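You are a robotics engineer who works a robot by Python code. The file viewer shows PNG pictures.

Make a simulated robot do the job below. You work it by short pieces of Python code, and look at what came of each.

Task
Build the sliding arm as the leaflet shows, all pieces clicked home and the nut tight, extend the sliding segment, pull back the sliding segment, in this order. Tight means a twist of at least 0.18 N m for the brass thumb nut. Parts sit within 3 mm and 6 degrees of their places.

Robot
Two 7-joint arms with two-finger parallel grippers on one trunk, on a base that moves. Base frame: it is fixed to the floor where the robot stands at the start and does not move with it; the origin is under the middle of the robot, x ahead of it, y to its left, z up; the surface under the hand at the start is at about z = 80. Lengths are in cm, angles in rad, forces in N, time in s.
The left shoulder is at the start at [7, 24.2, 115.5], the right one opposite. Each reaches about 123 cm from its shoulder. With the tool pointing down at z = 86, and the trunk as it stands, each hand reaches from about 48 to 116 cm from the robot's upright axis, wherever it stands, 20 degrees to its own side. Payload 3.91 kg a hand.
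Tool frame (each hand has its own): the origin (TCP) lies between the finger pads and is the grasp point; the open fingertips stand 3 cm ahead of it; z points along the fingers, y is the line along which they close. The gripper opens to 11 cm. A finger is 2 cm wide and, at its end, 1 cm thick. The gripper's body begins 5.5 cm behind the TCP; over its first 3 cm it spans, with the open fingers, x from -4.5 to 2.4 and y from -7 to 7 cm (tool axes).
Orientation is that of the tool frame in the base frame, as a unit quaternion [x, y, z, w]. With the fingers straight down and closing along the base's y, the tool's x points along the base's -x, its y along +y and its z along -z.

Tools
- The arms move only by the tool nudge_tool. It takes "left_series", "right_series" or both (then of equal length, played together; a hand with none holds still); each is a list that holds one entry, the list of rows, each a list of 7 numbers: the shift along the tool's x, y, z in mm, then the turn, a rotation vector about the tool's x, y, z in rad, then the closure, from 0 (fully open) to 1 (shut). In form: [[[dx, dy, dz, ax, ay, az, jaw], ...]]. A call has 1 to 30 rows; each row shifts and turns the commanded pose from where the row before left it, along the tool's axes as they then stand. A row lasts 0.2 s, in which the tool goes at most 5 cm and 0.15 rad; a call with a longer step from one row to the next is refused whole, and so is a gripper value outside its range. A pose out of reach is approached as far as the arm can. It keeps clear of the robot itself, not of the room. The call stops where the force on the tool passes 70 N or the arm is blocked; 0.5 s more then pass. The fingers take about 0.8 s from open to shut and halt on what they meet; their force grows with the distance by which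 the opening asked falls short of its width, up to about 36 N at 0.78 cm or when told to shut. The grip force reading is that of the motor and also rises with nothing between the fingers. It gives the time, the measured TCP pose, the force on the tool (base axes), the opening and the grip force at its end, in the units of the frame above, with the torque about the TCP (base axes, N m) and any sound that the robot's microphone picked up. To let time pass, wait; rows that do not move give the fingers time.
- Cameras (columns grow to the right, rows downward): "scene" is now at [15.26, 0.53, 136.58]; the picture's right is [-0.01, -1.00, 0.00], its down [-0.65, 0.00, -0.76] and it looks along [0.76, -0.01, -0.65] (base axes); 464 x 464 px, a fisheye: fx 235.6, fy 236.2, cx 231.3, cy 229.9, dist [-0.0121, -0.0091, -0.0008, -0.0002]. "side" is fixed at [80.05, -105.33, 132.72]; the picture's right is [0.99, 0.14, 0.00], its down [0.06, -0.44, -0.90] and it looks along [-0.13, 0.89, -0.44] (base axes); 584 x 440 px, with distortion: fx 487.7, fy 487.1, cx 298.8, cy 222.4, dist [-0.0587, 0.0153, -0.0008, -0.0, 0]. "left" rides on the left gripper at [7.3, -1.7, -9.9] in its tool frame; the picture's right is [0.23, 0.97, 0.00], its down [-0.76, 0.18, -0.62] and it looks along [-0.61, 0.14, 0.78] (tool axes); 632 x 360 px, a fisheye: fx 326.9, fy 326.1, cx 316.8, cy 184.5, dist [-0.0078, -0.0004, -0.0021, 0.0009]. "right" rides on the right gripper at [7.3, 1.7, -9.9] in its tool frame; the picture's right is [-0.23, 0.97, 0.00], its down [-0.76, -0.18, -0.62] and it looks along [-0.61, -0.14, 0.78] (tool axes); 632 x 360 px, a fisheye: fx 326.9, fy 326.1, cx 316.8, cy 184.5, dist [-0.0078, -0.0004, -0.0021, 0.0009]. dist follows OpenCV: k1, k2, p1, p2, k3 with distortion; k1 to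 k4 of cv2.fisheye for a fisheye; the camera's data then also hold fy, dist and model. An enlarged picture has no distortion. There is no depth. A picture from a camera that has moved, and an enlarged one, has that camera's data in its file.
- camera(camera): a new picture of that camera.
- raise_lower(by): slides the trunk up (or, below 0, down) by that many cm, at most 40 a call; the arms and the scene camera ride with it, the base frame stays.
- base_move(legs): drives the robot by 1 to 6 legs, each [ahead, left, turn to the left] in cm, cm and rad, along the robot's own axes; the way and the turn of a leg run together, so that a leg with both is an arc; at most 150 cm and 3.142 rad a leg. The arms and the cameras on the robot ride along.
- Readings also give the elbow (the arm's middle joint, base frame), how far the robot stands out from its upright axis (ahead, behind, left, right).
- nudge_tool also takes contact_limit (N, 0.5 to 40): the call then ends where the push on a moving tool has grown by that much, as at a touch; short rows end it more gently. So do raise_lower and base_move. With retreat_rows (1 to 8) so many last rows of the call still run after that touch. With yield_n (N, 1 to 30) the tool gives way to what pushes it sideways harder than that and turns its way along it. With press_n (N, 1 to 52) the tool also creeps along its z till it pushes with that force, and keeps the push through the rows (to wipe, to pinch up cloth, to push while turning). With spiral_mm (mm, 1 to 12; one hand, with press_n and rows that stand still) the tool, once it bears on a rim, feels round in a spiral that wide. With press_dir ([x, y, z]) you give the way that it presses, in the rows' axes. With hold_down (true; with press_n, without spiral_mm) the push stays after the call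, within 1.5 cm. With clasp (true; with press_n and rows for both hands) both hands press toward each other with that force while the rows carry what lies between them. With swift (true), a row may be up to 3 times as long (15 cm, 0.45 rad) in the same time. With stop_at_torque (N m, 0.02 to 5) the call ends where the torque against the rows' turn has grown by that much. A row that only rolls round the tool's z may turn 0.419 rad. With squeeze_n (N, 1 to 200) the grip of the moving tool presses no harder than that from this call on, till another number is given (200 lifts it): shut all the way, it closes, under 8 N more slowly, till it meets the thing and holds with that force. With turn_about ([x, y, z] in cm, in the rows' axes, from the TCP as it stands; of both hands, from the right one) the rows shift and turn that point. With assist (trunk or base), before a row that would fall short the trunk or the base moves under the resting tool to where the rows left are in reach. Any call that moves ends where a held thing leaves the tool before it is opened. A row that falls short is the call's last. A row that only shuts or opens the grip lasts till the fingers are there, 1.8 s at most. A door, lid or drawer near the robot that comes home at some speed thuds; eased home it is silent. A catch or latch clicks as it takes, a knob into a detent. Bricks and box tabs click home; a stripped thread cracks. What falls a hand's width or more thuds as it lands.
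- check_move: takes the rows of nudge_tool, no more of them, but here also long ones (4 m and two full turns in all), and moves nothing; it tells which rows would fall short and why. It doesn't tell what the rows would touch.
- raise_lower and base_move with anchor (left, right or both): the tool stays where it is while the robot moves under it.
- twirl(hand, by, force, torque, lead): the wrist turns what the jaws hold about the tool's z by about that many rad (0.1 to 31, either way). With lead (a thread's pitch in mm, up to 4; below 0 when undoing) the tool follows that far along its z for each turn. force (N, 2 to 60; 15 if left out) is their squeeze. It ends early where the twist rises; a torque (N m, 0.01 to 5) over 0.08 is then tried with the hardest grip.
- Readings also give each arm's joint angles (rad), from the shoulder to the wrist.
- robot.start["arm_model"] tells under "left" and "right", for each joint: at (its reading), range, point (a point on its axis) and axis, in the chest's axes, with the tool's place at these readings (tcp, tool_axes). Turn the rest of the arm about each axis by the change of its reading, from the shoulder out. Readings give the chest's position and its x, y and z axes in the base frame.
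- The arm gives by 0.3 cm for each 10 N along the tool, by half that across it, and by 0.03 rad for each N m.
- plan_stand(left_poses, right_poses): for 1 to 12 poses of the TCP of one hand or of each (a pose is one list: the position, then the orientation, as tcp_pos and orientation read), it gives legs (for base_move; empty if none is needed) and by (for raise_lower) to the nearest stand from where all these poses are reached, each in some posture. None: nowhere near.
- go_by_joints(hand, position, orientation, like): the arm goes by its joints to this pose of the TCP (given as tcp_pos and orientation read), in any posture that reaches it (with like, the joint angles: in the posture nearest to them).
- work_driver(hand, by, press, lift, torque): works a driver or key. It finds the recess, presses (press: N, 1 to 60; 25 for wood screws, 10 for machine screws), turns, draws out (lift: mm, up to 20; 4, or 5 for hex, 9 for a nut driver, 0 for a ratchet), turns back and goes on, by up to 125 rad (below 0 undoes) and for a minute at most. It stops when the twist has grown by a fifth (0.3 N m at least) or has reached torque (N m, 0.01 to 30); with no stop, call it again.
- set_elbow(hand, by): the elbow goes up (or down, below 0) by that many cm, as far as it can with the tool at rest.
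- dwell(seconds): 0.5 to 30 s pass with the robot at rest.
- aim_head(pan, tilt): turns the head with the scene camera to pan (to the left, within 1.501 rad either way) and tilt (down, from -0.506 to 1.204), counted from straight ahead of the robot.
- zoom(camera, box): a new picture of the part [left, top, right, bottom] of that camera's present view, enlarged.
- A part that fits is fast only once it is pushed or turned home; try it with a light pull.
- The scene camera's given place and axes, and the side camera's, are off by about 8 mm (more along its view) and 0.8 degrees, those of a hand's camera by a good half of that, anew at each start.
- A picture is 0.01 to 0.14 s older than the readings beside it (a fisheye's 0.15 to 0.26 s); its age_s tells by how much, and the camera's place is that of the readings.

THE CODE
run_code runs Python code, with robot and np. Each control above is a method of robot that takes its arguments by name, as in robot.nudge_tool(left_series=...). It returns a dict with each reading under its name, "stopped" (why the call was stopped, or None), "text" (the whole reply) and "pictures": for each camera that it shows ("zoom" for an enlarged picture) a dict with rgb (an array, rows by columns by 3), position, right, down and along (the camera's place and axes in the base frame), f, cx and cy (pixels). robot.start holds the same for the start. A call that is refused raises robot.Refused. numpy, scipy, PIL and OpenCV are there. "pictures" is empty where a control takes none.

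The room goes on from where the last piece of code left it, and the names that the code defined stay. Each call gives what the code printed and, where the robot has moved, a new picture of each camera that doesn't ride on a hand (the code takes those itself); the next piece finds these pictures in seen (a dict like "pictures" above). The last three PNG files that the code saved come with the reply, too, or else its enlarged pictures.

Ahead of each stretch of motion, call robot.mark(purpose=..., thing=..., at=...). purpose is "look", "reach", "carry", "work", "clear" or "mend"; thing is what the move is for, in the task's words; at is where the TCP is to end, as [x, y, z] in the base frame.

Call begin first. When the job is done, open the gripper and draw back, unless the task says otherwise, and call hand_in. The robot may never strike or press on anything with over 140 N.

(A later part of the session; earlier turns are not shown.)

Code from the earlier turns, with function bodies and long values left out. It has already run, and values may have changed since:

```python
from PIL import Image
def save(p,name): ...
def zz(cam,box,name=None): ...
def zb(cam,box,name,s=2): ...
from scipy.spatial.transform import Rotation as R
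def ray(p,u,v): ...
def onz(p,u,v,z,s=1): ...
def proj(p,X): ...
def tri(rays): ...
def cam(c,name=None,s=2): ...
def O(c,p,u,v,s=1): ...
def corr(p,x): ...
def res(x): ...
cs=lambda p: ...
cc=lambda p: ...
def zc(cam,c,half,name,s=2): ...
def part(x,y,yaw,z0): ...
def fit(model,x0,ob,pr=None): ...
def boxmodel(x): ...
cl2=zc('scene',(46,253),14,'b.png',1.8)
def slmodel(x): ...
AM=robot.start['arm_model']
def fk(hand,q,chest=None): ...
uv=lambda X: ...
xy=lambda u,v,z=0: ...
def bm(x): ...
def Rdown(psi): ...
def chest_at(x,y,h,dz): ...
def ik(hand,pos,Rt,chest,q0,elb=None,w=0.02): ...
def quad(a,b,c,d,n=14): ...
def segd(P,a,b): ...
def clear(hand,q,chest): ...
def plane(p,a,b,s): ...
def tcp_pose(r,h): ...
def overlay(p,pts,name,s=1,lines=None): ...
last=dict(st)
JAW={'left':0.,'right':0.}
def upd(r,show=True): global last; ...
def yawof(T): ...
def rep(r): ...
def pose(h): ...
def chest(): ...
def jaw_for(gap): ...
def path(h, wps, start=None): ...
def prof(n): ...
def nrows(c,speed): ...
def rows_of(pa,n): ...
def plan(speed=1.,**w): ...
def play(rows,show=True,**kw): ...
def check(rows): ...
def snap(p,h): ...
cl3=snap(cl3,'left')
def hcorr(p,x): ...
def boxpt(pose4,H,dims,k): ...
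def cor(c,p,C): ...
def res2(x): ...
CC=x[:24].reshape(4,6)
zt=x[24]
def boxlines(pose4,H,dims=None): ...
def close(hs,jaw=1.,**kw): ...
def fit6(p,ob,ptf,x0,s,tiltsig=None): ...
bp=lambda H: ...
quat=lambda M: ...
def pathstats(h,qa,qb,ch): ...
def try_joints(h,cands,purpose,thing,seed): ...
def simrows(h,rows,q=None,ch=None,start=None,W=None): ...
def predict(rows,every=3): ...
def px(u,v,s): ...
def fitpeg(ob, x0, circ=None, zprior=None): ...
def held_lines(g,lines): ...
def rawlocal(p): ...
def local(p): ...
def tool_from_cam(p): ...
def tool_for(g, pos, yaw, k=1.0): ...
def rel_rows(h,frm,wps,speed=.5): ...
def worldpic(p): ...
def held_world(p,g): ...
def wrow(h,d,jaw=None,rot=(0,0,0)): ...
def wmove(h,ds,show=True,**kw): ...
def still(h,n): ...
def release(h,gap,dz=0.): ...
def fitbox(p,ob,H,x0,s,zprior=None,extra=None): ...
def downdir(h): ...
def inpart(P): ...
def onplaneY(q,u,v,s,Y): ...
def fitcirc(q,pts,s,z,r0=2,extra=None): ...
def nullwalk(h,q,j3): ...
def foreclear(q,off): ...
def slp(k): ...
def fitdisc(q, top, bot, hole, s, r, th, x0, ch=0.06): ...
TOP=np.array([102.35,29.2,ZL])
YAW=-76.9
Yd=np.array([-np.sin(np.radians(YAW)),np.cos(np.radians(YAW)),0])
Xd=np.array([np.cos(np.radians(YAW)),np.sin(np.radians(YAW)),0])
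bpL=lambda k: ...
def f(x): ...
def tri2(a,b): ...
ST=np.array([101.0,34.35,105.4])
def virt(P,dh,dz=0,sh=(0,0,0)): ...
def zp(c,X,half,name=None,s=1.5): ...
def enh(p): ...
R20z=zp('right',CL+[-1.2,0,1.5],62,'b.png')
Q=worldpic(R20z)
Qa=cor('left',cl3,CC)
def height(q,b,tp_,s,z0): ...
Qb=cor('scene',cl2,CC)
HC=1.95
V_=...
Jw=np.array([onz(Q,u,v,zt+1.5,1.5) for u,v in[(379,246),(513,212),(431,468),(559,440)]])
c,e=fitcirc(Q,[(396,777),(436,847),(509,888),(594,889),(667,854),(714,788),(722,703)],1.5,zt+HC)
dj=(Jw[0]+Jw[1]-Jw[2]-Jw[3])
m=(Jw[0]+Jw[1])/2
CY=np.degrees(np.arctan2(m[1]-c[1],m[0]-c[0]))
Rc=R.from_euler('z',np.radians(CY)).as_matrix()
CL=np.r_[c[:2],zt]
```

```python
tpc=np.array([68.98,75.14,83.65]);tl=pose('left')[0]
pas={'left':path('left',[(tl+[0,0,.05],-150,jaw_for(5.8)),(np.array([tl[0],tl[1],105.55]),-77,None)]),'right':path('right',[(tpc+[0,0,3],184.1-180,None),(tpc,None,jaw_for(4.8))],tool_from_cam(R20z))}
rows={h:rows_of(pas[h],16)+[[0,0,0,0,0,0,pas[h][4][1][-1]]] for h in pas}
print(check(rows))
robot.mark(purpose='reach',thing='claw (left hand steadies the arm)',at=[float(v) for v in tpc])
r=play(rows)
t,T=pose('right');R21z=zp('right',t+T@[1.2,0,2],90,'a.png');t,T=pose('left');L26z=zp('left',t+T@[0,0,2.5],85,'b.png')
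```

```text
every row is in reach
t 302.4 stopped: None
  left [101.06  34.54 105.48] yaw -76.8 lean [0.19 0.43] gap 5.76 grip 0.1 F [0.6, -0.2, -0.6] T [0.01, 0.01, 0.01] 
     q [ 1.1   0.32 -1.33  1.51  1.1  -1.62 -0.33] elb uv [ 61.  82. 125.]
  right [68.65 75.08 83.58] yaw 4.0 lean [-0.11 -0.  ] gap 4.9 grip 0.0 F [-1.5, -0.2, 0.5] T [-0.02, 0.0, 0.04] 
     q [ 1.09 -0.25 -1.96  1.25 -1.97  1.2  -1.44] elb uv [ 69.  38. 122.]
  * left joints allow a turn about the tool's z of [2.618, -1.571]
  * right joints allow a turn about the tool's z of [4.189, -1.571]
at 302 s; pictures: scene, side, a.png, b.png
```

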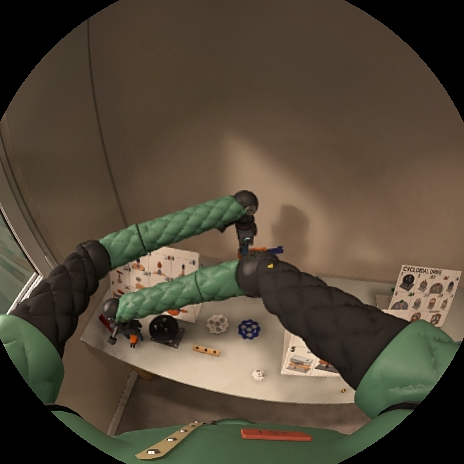

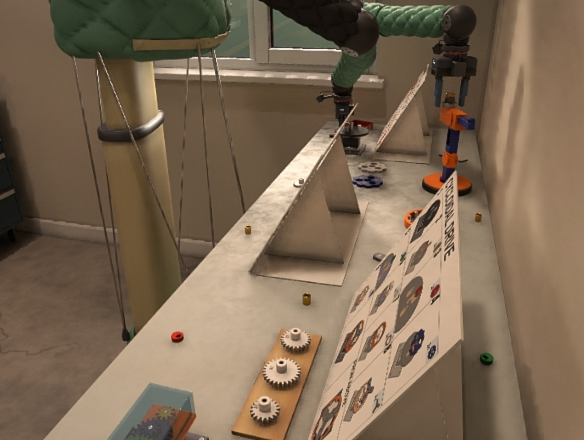

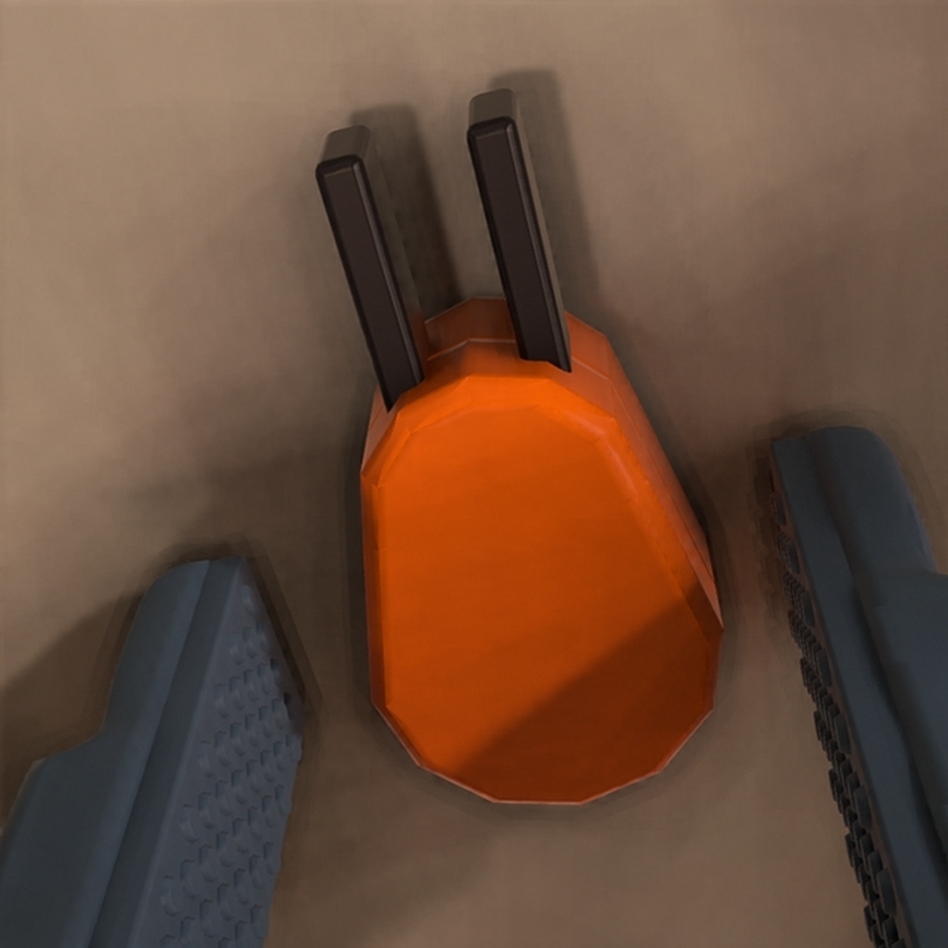

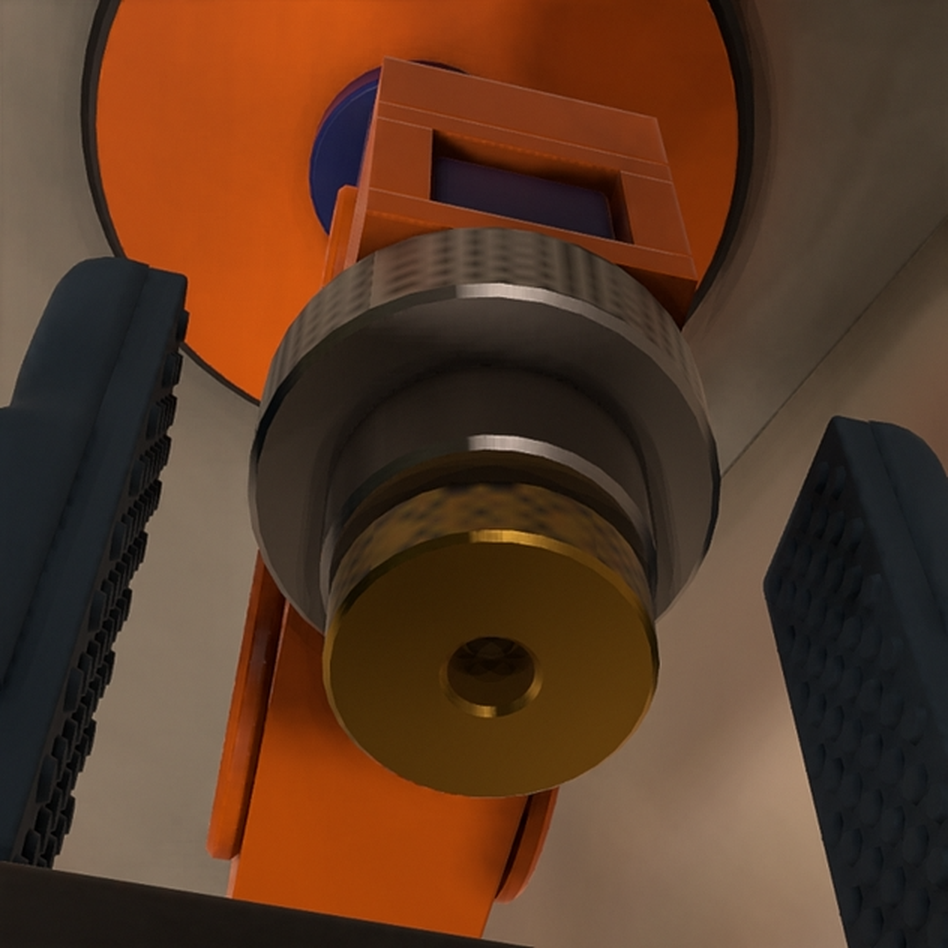

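```python
HC=1.85
CM=[(0,-1.62,HC),(.81,-1.41,HC),(1.4,-.81,HC),(1.62,0,HC),(1.4,.81,HC),(.81,1.41,HC),(0,1.62,HC),(-4.47,-.59,1.45),(-4.47,.59,1.45),(-2.81,0,0),(-2.81,0,HC)]
g=fit6(R21z,list(zip(CM,[372,417,497,582,662,713,723,338,491,472,468],[705,766,802,804,772,708,628,165,128,297,377])),lambda k:k,[0,0,-3.4,0,0,0],1.5,0.005)
gw=fitdisc(local(L26z),[(249,470),(490,283),(720,490),(350,315),(625,322),(285,590),(690,585)],[(485,226),(380,250),(600,254)],None,1.5,2.09,1.2,[0,0,-3.4])
print(onz(local(L26z),491,676,gw[2]+2.4+1.17,1.5))
```

```text
fit pos [ 0.03  0.11 -3.39] rot deg [-0.42 -0.42  0.16] rms mm 0.12
disc [ 0.13 -0.03 -3.32] max res 0.025
[0.19 0.03 0.25]
at 302 s; pictures: none, as the robot has not moved
```

```python
r=play({'left':[[-.6,0,0,0,0,0,jaw_for(5)],[0,0,0,0,0,0,1.],[0,0,0,0,0,0,1.],[0,0,0,0,0,0,1.],[0,0,0,0,0,0,1.]],'right':[[0,1.1,0,0,0,0,jaw_for(4.2)],[0,0,0,0,0,0,1.],[0,0,0,0,0,0,1.],[0,0,0,0,0,0,1.],[0,0,0,0,0,0,1.]]})
t,T=pose('right');R22z=zp('right',t+T@[1.2,0,2],90,'a.png');sv3=zp('side',TOP+[0,0,-6],50,'b.png',1.6)
```

```text
t 303.7 stopped: None
  left [101.18  34.33 105.46] yaw -76.8 lean [0.05 0.25] gap 4.05 grip 35.6 F [-0.2, -0.8, 0.0] T [0.02, 0.14, -0.07] 
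     q [ 1.1   0.32 -1.33  1.51  1.11 -1.62 -0.33] elb uv [ 61.  82. 125.]
  right [68.78 75.06 83.67] yaw 4.0 lean [-0.23 -0.12] gap 3.19 grip 36.2 F [0.1, 0.2, -0.7] T [0.02, -0.01, 0.04] 
     q [ 1.09 -0.25 -1.96  1.25 -1.97  1.2  -1.44] elb uv [ 70.  38. 123.]
  * left_mean force [-0.66, -0.69, 0.09]
  * right_mean force [0.04, -0.02, 0.15]
  * left joints allow a turn about the tool's z of [2.618, -1.571]
  * right joints allow a turn about the tool's z of [4.189, -1.571]
at 304 s; pictures: scene, side, a.png, b.png
```

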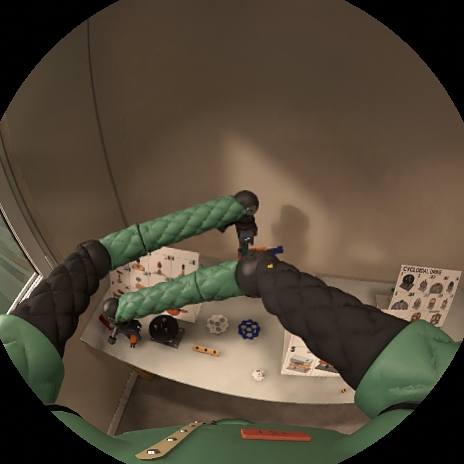

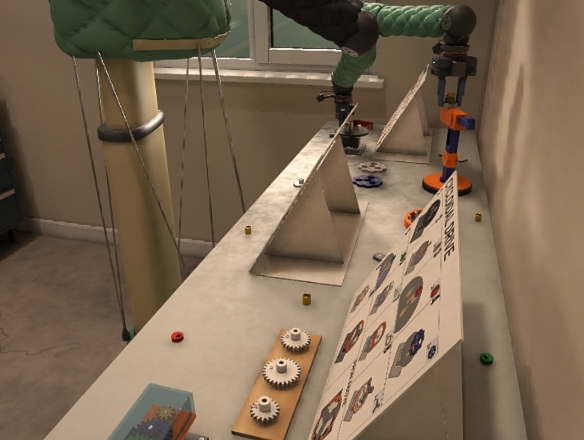

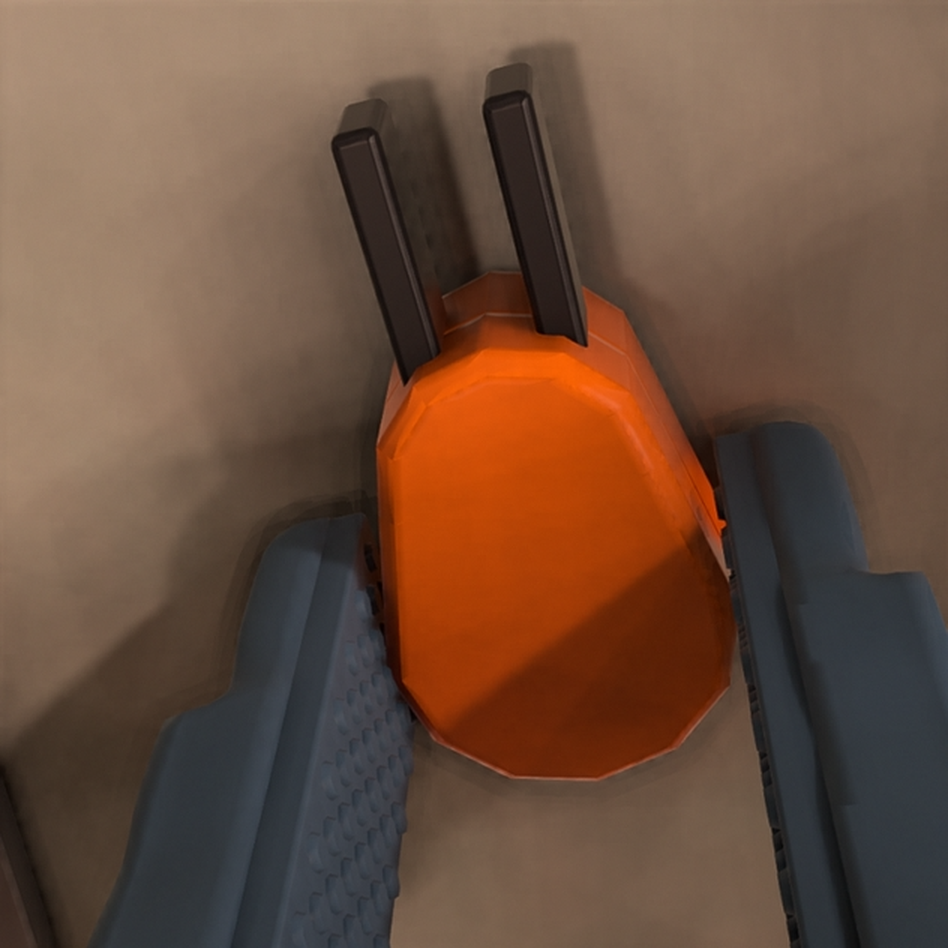

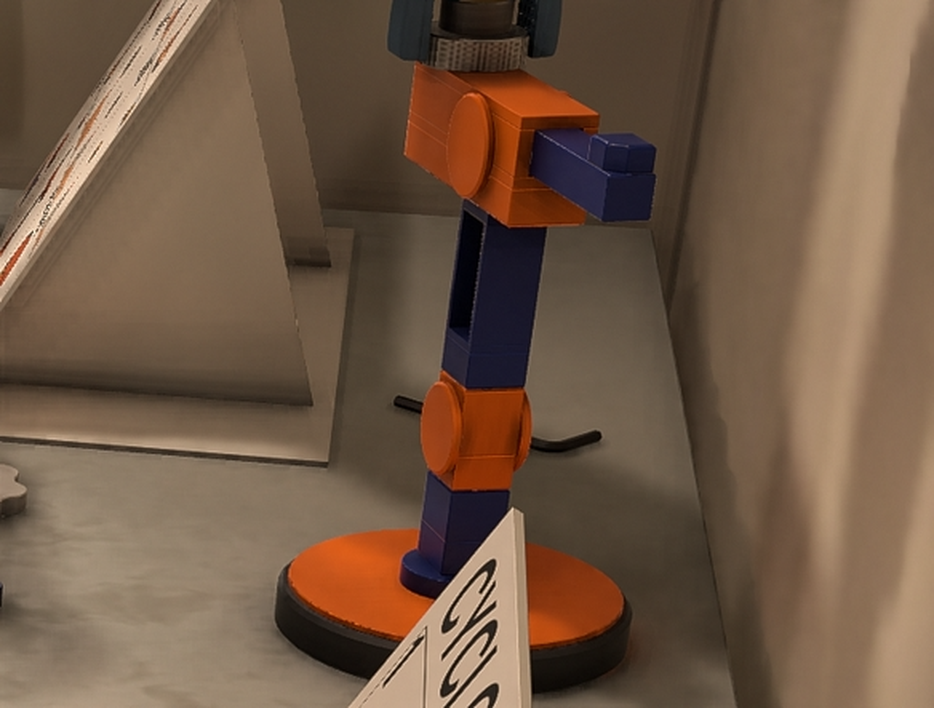

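```python
print(CM)
print(pose('right'),pose('left'))
```

```text
[(0, -1.62, 1.85), (0.81, -1.41, 1.85), (1.4, -0.81, 1.85), (1.62, 0, 1.85), (1.4, 0.81, 1.85), (0.81, 1.41, 1.85), (0, 1.62, 1.85), (-4.47, -0.59, 1.45), (-4.47, 0.59, 1.45), (-2.81, 0, 0), (-2.81, 0, 1.85)]
(array([68.78, 75.06, 83.67]), array([[-1.  , -0.07, -0.  ],
       [-0.07,  1.  , -0.  ],
       [ 0.  , -0.  , -1.  ]])) (array([101.18,  34.33, 105.46]), array([[-0.23,  0.97,  0.  ],
       [ 0.97,  0.23,  0.  ],
       [ 0.  ,  0.  , -1.  ]]))
at 304 s; pictures: none, as the robot has not moved
```

```python
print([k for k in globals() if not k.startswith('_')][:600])
ob=[(1,433,741),(2,514,777),(3,598,779),(4,677,748),(5,729,684),(7,355,138),(8,507,102),(9,490,271),(10,486,350)]
try:
    gC=fit6(R22z,ob,lambda k:CM[k],[0,0,-3.39,0,0,0],1.5,0.02)
except Exception as e: print(e)
im=Image.fromarray(R22z['rgb']); im.resize((int(im.width*1.5),int(im.height*1.5)),Image.LANCZOS).save('a.png')
p=zp('side',TOP+9*Xd+[0,0,2],25,'b.png',1.6)
p=zp('scene',TOP+9*Xd+[0,0,2],20,'c.png',1.6)
```

```text
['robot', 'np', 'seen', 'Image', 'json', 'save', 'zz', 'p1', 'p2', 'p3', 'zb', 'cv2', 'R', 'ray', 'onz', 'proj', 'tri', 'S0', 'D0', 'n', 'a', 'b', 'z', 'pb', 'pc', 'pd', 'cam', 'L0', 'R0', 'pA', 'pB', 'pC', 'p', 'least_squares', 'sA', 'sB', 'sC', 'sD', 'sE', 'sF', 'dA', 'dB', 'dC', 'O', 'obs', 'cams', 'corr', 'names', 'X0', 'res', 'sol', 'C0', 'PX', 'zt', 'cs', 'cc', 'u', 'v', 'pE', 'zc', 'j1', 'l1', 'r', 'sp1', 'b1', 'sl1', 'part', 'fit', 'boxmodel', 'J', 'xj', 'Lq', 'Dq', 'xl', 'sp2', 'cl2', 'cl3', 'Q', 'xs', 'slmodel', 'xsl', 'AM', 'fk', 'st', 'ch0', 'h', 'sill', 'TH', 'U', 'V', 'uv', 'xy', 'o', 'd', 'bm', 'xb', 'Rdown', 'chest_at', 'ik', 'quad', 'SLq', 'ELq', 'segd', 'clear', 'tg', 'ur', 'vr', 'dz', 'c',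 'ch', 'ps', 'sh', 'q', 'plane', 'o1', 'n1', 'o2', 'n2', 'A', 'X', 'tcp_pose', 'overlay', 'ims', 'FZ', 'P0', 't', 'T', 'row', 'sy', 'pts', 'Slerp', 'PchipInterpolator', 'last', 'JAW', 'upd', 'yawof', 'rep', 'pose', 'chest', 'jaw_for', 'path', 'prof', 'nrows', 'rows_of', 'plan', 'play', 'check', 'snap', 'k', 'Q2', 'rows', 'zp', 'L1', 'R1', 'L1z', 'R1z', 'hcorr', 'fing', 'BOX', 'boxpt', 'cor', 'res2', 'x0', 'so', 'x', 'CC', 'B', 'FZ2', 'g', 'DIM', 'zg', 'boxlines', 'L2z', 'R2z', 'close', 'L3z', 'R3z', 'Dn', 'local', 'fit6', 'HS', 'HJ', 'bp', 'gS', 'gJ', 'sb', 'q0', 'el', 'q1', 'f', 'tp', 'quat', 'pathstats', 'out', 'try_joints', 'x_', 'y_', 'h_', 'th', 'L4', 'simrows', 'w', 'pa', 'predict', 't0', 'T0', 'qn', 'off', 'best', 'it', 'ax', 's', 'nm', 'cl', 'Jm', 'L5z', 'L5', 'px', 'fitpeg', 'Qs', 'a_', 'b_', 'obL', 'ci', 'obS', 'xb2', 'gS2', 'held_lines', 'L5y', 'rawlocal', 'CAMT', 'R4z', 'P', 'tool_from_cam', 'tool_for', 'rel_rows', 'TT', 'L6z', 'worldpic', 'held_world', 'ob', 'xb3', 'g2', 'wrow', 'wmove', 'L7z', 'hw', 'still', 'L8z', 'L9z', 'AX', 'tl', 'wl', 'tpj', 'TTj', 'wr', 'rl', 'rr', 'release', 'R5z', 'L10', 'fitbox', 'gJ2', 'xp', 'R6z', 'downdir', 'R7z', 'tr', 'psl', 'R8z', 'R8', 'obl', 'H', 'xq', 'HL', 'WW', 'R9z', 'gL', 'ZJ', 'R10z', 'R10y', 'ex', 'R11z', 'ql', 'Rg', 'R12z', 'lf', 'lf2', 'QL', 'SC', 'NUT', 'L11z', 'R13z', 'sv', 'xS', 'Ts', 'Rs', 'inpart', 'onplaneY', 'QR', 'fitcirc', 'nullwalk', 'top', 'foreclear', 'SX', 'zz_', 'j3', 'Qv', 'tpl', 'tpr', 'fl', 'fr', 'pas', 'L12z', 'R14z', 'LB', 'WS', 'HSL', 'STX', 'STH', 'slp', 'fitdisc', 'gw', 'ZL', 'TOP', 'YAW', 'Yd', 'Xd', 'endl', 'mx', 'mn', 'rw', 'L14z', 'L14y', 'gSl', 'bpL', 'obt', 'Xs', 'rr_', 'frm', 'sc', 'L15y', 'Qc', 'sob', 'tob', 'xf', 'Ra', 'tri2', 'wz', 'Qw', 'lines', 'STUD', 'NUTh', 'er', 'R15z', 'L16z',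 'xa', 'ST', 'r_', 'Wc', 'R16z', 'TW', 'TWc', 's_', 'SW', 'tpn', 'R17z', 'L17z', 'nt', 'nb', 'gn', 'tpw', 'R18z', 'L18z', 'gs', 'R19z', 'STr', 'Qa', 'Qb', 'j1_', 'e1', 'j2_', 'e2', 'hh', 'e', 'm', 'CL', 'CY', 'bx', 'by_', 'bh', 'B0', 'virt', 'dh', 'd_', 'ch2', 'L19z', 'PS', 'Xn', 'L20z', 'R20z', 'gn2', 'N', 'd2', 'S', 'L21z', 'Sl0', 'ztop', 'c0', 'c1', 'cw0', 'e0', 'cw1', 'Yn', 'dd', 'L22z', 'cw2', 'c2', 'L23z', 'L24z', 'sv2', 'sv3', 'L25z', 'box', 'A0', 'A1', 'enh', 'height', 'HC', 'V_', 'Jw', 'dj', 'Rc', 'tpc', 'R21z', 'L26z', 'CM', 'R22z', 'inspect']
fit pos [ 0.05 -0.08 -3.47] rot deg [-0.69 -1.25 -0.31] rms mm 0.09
at 304 s; pictures: a.png, b.png, c.png
```

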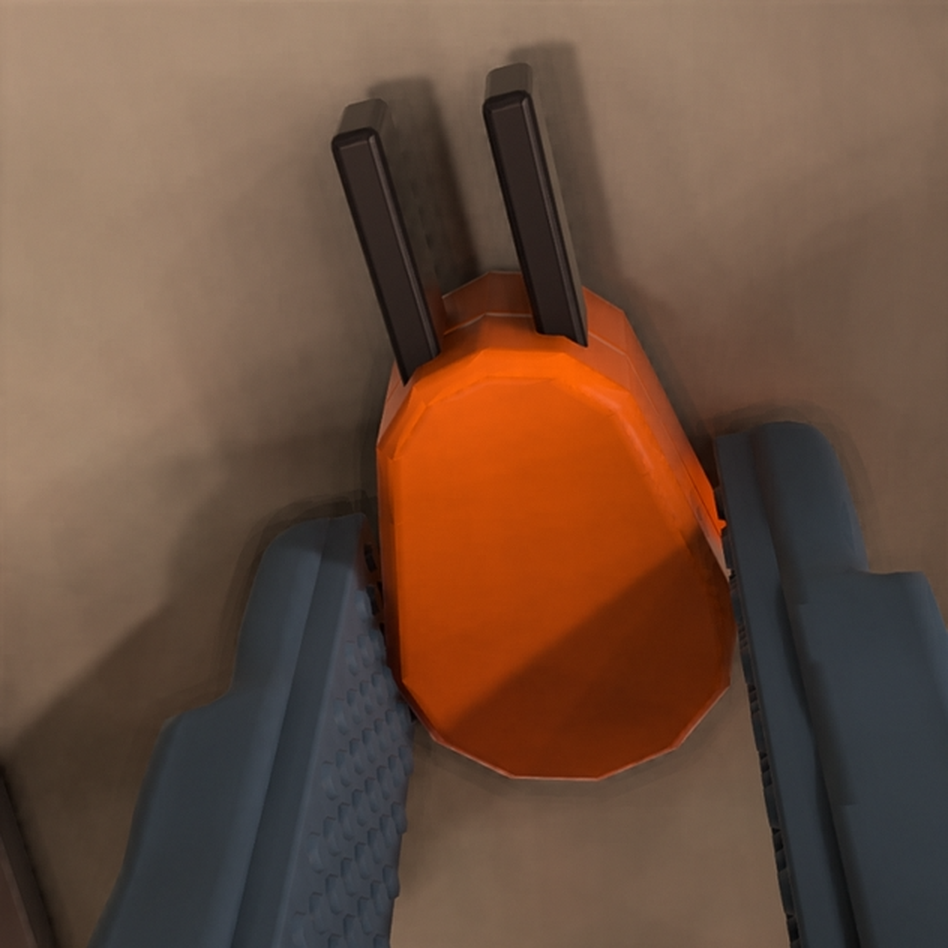

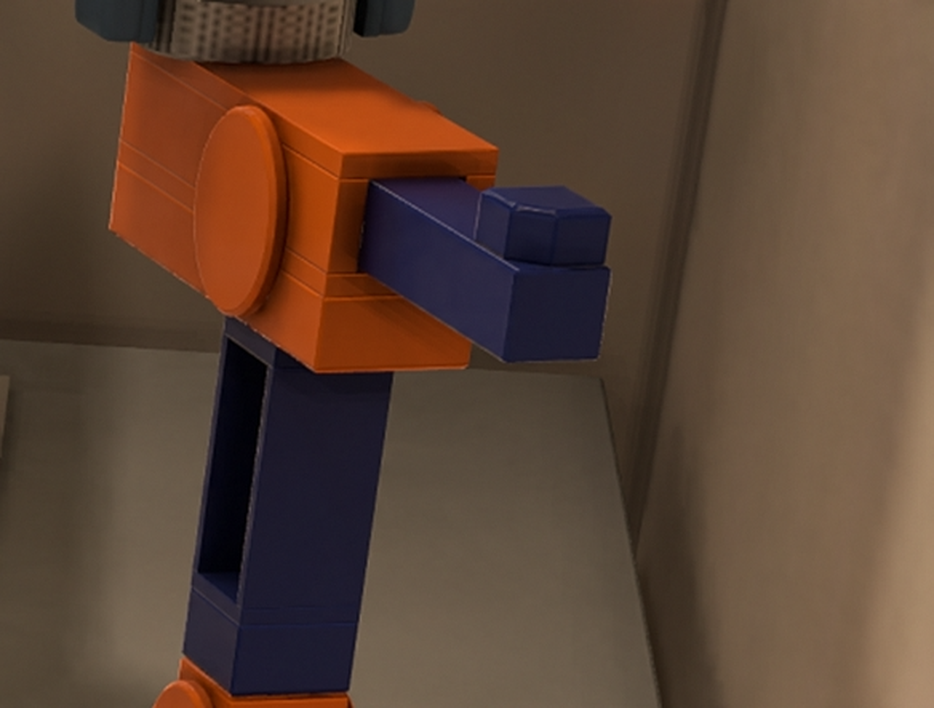

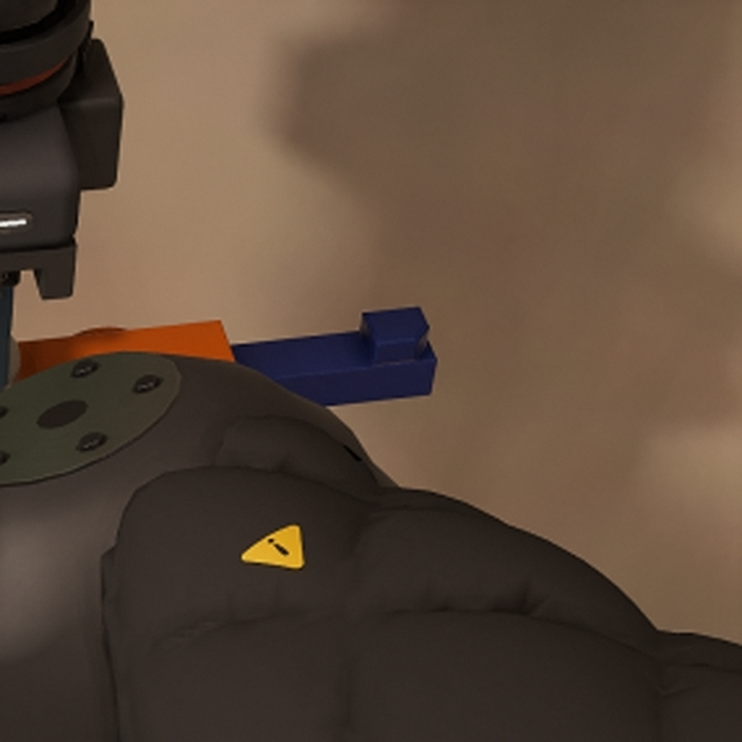

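```python
cam('scene','a.png',2);cam('side','b.png',1.6)
print(last.keys())
```

```text
dict_keys(['stopped', 'text', 'clock', 'left_tcp_pos', 'left_orientation', 'left_ft_force', 'left_ft_torque', 'left_finger_gap', 'left_gripper_force', 'left_joint angles', 'left_elbow', 'right_tcp_pos', 'right_orientation', 'right_ft_force', 'right_ft_torque', 'right_finger_gap', 'right_gripper_force', 'right_joint angles', 'right_elbow', 'trunk travel left (down, up)', 'robot x, y, heading', 'stands out', 'chest position', 'chest axes', 'head pan, tilt', 'pictures', 'arm_model', "left joints allow a turn about the tool's z of", "right joints allow a turn about the tool's z of", 'stopped in row 5 (left hand)', 'left_mean force', 'right_mean force', 'the left tool went since the first touch', 'heard', 'the right tool went since the first touch', 'stopped in row 5 (right hand)', 'stopped in row 9 (right hand)', 'stopped in row 6 (right hand)', 'stopped in row 10 (right hand)', 'stopped in row 4 (left hand)', 'fingers rolled', 'strokes', 'stopped in row 13 (left hand)', 'stopped in row 9 (left hand)'])
at 304 s; pictures: a.png, b.png
```

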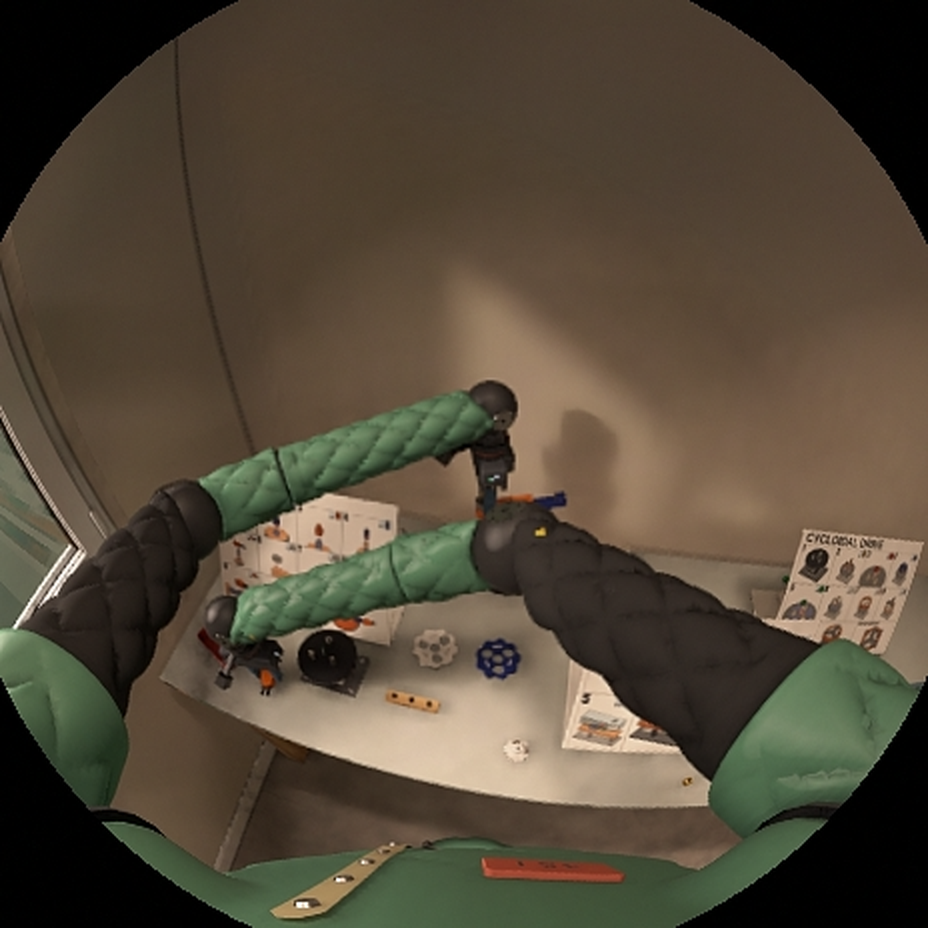

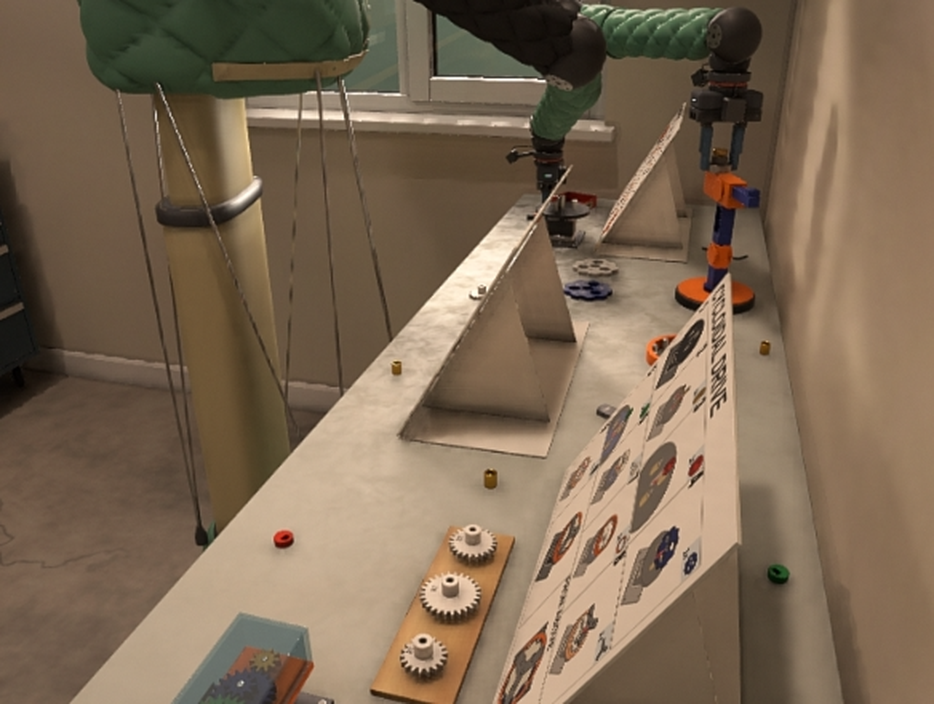

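```python
PEG=TOP+9.55*Xd; PEG[2]=101.55
print(PEG,uv(PEG))
def segseg(a,b,c,d):
    P=a+np.linspace(0,1,40)[:,None]*(b-a); return segd(P,c,d)
def armgap(qr):
    ch=chest();tl,Tl,pl,_=fk('left',last['left_joint angles'],ch);t,T,p,_=fk('right',qr,ch)
    Ls=dict(up=(pl[1],pl[3],6.5),fo=(pl[3],pl[5],5),ha=(pl[5],tl-Tl[:,2]*6,4.5))
    Rs_=dict(up=(p[1],p[3],6.5),fo=(p[3],p[5],5),ha=(p[5],t-T[:,2]*6,7),ca=(t+T@np.array([7.3,1.7,-9.9]),t+T@np.array([7.3,1.7,-12]),3))
    o=sorted((round(segseg(a[0],a[1],b[0],b[1])-a[2]-b[2],1),i+'-'+j) for i,a in Rs_.items() for j,b in Ls.items())
    return o[:2],uv(t).round(0),uv(p[3]).round(0)
tpH,TH_=tool_for(gC,PEG+[0,0,3.4],np.radians(YAW+180),0.5)
print(tpH,yawof(TH_) if 0 else '')
t0=pose('right')[0]
wps=[(t0+[-0.2,0,6],4,None),(xy(57.5,77,95),-12,None),(xy(58,61,98),-70,None),(xy(67,43,105),-145,None),(xy(84,30.5,111),-220,None),(tpH+[-3,-1.0,1.5],-252,None),(tpH,TH_,None)]
rows=plan(speed=.9,right=wps);print(len(rows['right']))
o=simrows('right',rows['right'])
for i in range(0,len(o),2): print(i,o[i][0].round(2),round(o[i][1],1),armgap(o[i][0]))
print(o[-1][0],armgap(o[-1][0]))
print(AM['right']['range'])
```

```text
[104.51  19.9  101.55] [101.37  32.31 101.55]
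[104.46  19.87 108.42] 
41
0 [ 1.1  -0.24 -1.95  1.27 -1.95  1.22 -1.43] 0.0 ([(np.float64(6.6), 'ha-up'), (np.float64(6.7), 'fo-fo')], array([59., 83., 86.]), array([ 71.,  38., 123.]))
2 [ 1.17 -0.21 -1.9   1.4  -1.94  1.29 -1.3 ] 0.0 ([(np.float64(0.4), 'ha-up'), (np.float64(1.7), 'fo-up')], array([58., 82., 92.]), array([ 73.,  36., 126.]))
4 [ 1.19 -0.1  -1.86  1.61 -1.97  1.35 -0.98] 0.0 ([(np.float64(-1.1), 'ha-up'), (np.float64(0.5), 'ha-fo')], array([57., 76., 96.]), array([ 76.,  31., 127.]))
6 [ 1.18 -0.03 -1.84  1.72 -2.    1.39 -0.71] 0.0 ([(np.float64(0.2), 'ha-up'), (np.float64(1.8), 'ha-fo')], array([57., 72., 97.]), array([ 77.,  27., 126.]))
8 [ 1.16  0.05 -1.82  1.81 -2.04  1.43 -0.46] 0.0 ([(np.float64(2.4), 'ha-up'), (np.float64(3.6), 'ha-fo')], array([57., 68., 97.]), array([ 78.,  23., 125.]))
10 [ 1.14  0.12 -1.8   1.89 -2.07  1.46 -0.22] 0.0 ([(np.float64(4.9), 'ha-up'), (np.float64(5.4), 'ha-fo')], array([57., 64., 98.]), array([ 78.,  20., 124.]))
12 [ 1.11  0.19 -1.77  1.96 -2.1   1.5   0.02] 0.0 ([(np.float64(7.1), 'ha-fo'), (np.float64(7.4), 'ha-up')], array([58., 61., 98.]), array([ 78.,  16., 123.]))
14 [ 1.09  0.27 -1.73  2.03 -2.12  1.54  0.23] 0.0 ([(np.float64(8.6), 'ha-fo'), (np.float64(10.1), 'ha-up')], array([ 58.,  57., 100.]), array([ 78.,  11., 122.]))
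16 [ 1.06  0.35 -1.68  2.09 -2.13  1.57  0.44] 0.0 ([(np.float64(9.6), 'ha-fo'), (np.float64(10.9), 'ca-fo')], array([ 60.,  54., 101.]), array([ 78.,   7., 122.]))
18 [ 1.05  0.43 -1.63  2.14 -2.13  1.6   0.63] 0.0 ([(np.float64(10.3), 'ca-fo'), (np.float64(10.3), 'ha-fo')], array([ 62.,  50., 102.]), array([ 77.,   3., 122.]))
20 [ 1.03  0.5  -1.57  2.18 -2.12  1.62  0.81] 0.0 ([(np.float64(9.8), 'ca-fo'), (np.float64(10.8), 'ha-fo')], array([ 64.,  47., 104.]), array([ 76.,  -1., 122.]))
22 [ 1.01  0.57 -1.52  2.2  -2.1   1.64  0.99] 0.0 ([(np.float64(9.6), 'ca-fo'), (np.float64(11.2), 'ha-fo')], array([ 66.,  44., 105.]), array([ 75.,  -5., 122.]))
24 [ 0.99  0.64 -1.46  2.22 -2.08  1.66  1.17] 0.0 ([(np.float64(9.8), 'ca-fo'), (np.float64(11.5), 'ha-fo')], array([ 68.,  41., 106.]), array([ 74.,  -9., 123.]))
26 [ 0.98  0.7  -1.39  2.23 -2.06  1.67  1.34] 0.0 ([(np.float64(10.4), 'ca-fo'), (np.float64(11.5), 'ca-ha')], array([ 70.,  38., 108.]), array([ 73., -12., 124.]))
28 [ 0.97  0.76 -1.33  2.22 -2.03  1.67  1.5 ] 0.0 ([(np.float64(11.0), 'ca-fo'), (np.float64(11.2), 'ca-ha')], array([ 73.,  35., 109.]), array([ 72., -15., 125.]))
30 [ 0.97  0.81 -1.27  2.19 -2.    1.68  1.66] 0.0 ([(np.float64(10.7), 'ha-fo'), (np.float64(11.4), 'ha-ha')], array([ 77.,  33., 110.]), array([ 71., -17., 126.]))
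32 [ 0.97  0.83 -1.22  2.14 -1.97  1.68  1.82] 0.0 ([(np.float64(9.2), 'ha-fo'), (np.float64(9.7), 'ha-ha')], array([ 80.,  31., 111.]), array([ 70., -18., 126.]))
34 [ 0.97  0.83 -1.18  2.06 -1.96  1.68  1.98] 0.0 ([(np.float64(7.0), 'ha-fo'), (np.float64(7.5), 'ha-ha')], array([ 84.,  30., 111.]), array([ 71., -18., 126.]))
36 [ 0.98  0.79 -1.15  1.93 -1.97  1.68  2.12] 0.0 ([(np.float64(4.3), 'ha-fo'), (np.float64(4.8), 'ha-ha')], array([ 90.,  30., 111.]), array([ 72., -16., 126.]))
38 [ 1.    0.73 -1.13  1.75 -1.98  1.68  2.24] 0.0 ([(np.float64(3.1), 'ha-fo'), (np.float64(3.6), 'ha-ha')], array([ 97.,  31., 111.]), array([ 73., -13., 126.]))
40 [ 1.01  0.67 -1.13  1.64 -2.01  1.67  2.3 ] 0.0 ([(np.float64(2.4), 'ha-fo'), (np.float64(2.9), 'ha-ha')], array([101.,  32., 109.]), array([ 74., -10., 125.]))
[ 1.01  0.67 -1.13  1.64 -2.01  1.67  2.3 ] ([(np.float64(2.4), 'ha-fo'), (np.float64(2.9), 'ha-ha')], array([101.,  32., 109.]), array([ 74., -10., 125.]))
[[-1.15192, 2.96706], [-0.40143, 2.56563], [-2.56563, 2.56563], [0.03491, 2.51327], [-2.86234, 2.86234], [-2.00713, 2.00713], [-3.00197, 3.00197]]
at 304 s; pictures: none, as the robot has not moved
```

```python
Ps=robot.camera(camera='scene')['pictures']['scene']
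for (a,b) in [(298,657),(357,657),(327,630),(327,685),(362,693),(370,660),(300,680)]:
    print(uv(onz(Ps,a,b,87.5,2)).round(1),uv(onz(Ps,a,b,80.2,2)).round(1))
wps=[(t0+[-0.3,-0.1,4],4,None),(xy(55.5,77,91.5),-8,None),(xy(54.5,66,94.5),-45,None),(xy(66,43,104),-140,None),(xy(84,29.5,110.5),-220,None),(tpH+[-3.5,-1.2,1.2],-252,None),(tpH,TH_,None)]
rows=plan(speed=.9,right=wps);print(len(rows['right']))
o=simrows('right',rows['right'])
for i in range(0,len(o),2): print(i,o[i][0].round(2),round(o[i][1],1),armgap(o[i][0]))
print(check(rows))
```

```text
[61.  75.6 87.5] [63.5 79.1 80.2]
[64.6 64.5 87.5] [67.5 67.  80.2]
[68.4 72.3 87.5] [71.7 75.5 80.2]
[57.3 68.  87.5] [59.5 70.7 80.2]
[57.8 61.2 87.5] [60.1 63.3 80.2]
[64.7 61.9 87.5] [67.6 64.1 80.2]
[56.6 73.3 87.5] [58.7 76.6 80.2]
41
0 [ 1.1  -0.24 -1.95  1.27 -1.95  1.22 -1.43] 0.0 ([(np.float64(6.6), 'ha-up'), (np.float64(6.7), 'fo-fo')], array([59., 83., 86.]), array([ 71.,  38., 123.]))
2 [ 1.15 -0.19 -1.91  1.46 -1.97  1.29 -1.22] 0.0 ([(np.float64(2.4), 'ha-up'), (np.float64(3.9), 'fo-up')], array([57., 80., 91.]), array([ 73.,  35., 125.]))
4 [ 1.16 -0.09 -1.9   1.64 -2.02  1.34 -0.91] 0.0 ([(np.float64(2.7), 'ha-up'), (np.float64(4.7), 'fo-up')], array([55., 74., 93.]), array([ 75.,  31., 125.]))
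6 [ 1.14 -0.02 -1.88  1.75 -2.06  1.39 -0.64] 0.0 ([(np.float64(3.9), 'ha-up'), (np.float64(5.9), 'fo-up')], array([54., 70., 94.]), array([ 76.,  27., 124.]))
8 [ 1.12  0.06 -1.85  1.84 -2.1   1.43 -0.39] 0.0 ([(np.float64(5.5), 'ha-up'), (np.float64(7.5), 'fo-up')], array([54., 66., 95.]), array([ 77.,  23., 123.]))
10 [ 1.1   0.14 -1.82  1.93 -2.12  1.47 -0.16] 0.0 ([(np.float64(7.2), 'ha-up'), (np.float64(9.0), 'ha-fo')], array([55., 63., 96.]), array([ 77.,  18., 122.]))
12 [ 1.08  0.22 -1.78  2.   -2.14  1.51  0.06] 0.0 ([(np.float64(9.3), 'ha-up'), (np.float64(9.9), 'ha-fo')], array([56., 59., 97.]), array([ 77.,  14., 121.]))
14 [ 1.06  0.3  -1.73  2.07 -2.15  1.55  0.26] 0.0 ([(np.float64(10.6), 'ha-fo'), (np.float64(11.8), 'ha-up')], array([57., 55., 99.]), array([ 77.,  10., 121.]))
16 [ 1.04  0.38 -1.68  2.12 -2.15  1.58  0.45] 0.0 ([(np.float64(11.1), 'ha-fo'), (np.float64(12.3), 'ca-fo')], array([ 59.,  52., 100.]), array([ 77.,   5., 121.]))
18 [ 1.02  0.46 -1.62  2.16 -2.15  1.61  0.64] 0.0 ([(np.float64(11.4), 'ca-fo'), (np.float64(11.5), 'ha-fo')], array([ 61.,  49., 102.]), array([ 76.,   1., 121.]))
20 [ 1.    0.53 -1.56  2.19 -2.14  1.63  0.82] 0.0 ([(np.float64(10.8), 'ca-fo'), (np.float64(11.8), 'ha-fo')], array([ 63.,  46., 103.]), array([ 75.,  -3., 121.]))
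22 [ 0.98  0.6  -1.5   2.22 -2.12  1.65  0.99] 0.0 ([(np.float64(10.6), 'ca-fo'), (np.float64(12.1), 'ha-fo')], array([ 66.,  43., 104.]), array([ 74.,  -7., 122.]))
24 [ 0.97  0.67 -1.44  2.23 -2.1   1.66  1.17] 0.0 ([(np.float64(10.8), 'ca-fo'), (np.float64(12.4), 'ha-fo')], array([ 68.,  40., 106.]), array([ 73., -10., 122.]))
26 [ 0.96  0.73 -1.37  2.24 -2.07  1.67  1.33] 0.0 ([(np.float64(11.4), 'ca-fo'), (np.float64(12.0), 'ca-ha')], array([ 71.,  37., 107.]), array([ 72., -13., 123.]))
28 [ 0.95  0.79 -1.31  2.23 -2.03  1.67  1.49] 0.0 ([(np.float64(12.1), 'ca-fo'), (np.float64(12.2), 'ca-ha')], array([ 74.,  34., 109.]), array([ 71., -16., 125.]))
30 [ 0.94  0.84 -1.25  2.19 -2.    1.67  1.65] 0.0 ([(np.float64(11.5), 'ha-fo'), (np.float64(12.1), 'ha-ha')], array([ 77.,  31., 110.]), array([ 70., -18., 126.]))
32 [ 0.94  0.85 -1.2   2.14 -1.98  1.68  1.81] 0.0 ([(np.float64(9.9), 'ha-fo'), (np.float64(10.4), 'ha-ha')], array([ 81.,  30., 111.]), array([ 69., -19., 126.]))
34 [ 0.94  0.84 -1.17  2.06 -1.97  1.68  1.98] 0.0 ([(np.float64(7.6), 'ha-fo'), (np.float64(8.1), 'ha-ha')], array([ 85.,  29., 111.]), array([ 70., -18., 126.]))
36 [ 0.96  0.79 -1.13  1.93 -1.98  1.69  2.12] 0.0 ([(np.float64(4.7), 'ha-fo'), (np.float64(5.2), 'ha-ha')], array([ 90.,  30., 111.]), array([ 71., -16., 125.]))
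38 [ 0.98  0.73 -1.11  1.76 -1.99  1.68  2.25] 0.0 ([(np.float64(3.3), 'ha-fo'), (np.float64(3.8), 'ha-ha')], array([ 97.,  30., 110.]), array([ 73., -13., 125.]))
40 [ 1.    0.66 -1.11  1.64 -2.02  1.68  2.29] 0.0 ([(np.float64(2.4), 'ha-fo'), (np.float64(2.9), 'ha-ha')], array([101.,  32., 109.]), array([ 74., -10., 125.]))
every row is in reach
at 304 s; pictures: scene, side
```

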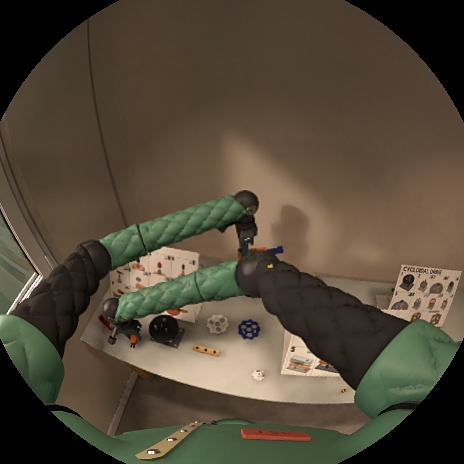

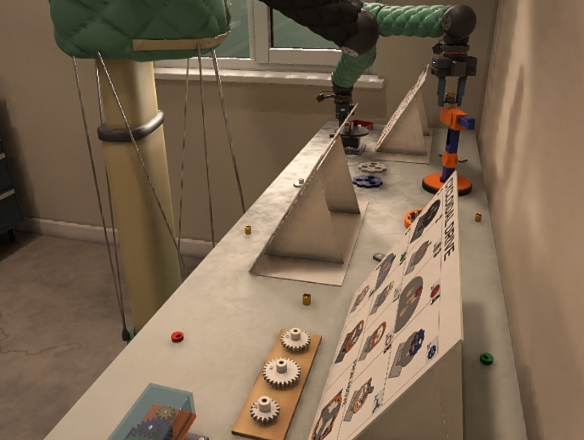

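```python
pre=tpH-4.8*Yd+[0,0,-0.6]
wps=[(t0+[-0.3,-0.1,4],4,None),(xy(55.5,77,91.5),-8,None),(xy(54.5,66,94.5),-45,None),(xy(66,43,104),-140,None),(xy(84,30,109.5),-225,None),(pre,TH_,None)]
rows=plan(speed=.9,right=wps);rows['right']+=still('right',1)['right'];print(len(rows['right']))
robot.mark(purpose='carry',thing='claw',at=[float(v) for v in PEG+[0,0,3.4]])
r=play(rows)
R23=snap(cam('right','a.png',2),'right')
R23z=zp('right',PEG+[0,0,1],95,'b.png',1.5)
p=zp('side',TOP+9*Xd+[-2,0,5],35,'c.png',1.6)
```

```text
42
t 313.5 stopped: None
  left [101.1   34.31 105.55] yaw -76.8 lean [0.18 0.59] gap 4.05 grip 35.2 F [-1.0, 2.0, 2.2] T [0.13, 0.2, 0.05] 
     q [ 1.1   0.33 -1.33  1.52  1.11 -1.62 -0.33] elb uv [ 61.  83. 125.]
  right [ 99.91  18.97 107.57] yaw 103.6 lean [ 0.01 -0.73] gap 3.19 grip 36.0 F [-0.7, 0.1, 0.5] T [0.01, -0.01, 0.01] 
     q [ 0.93  0.71 -1.09  1.76 -2.04  1.69  2.34] elb uv [ 71. -13. 123.]
  * right joints allow a turn about the tool's z of [0.698, -5.411]
at 314 s; pictures: scene, side, a.png, b.png, c.png
```

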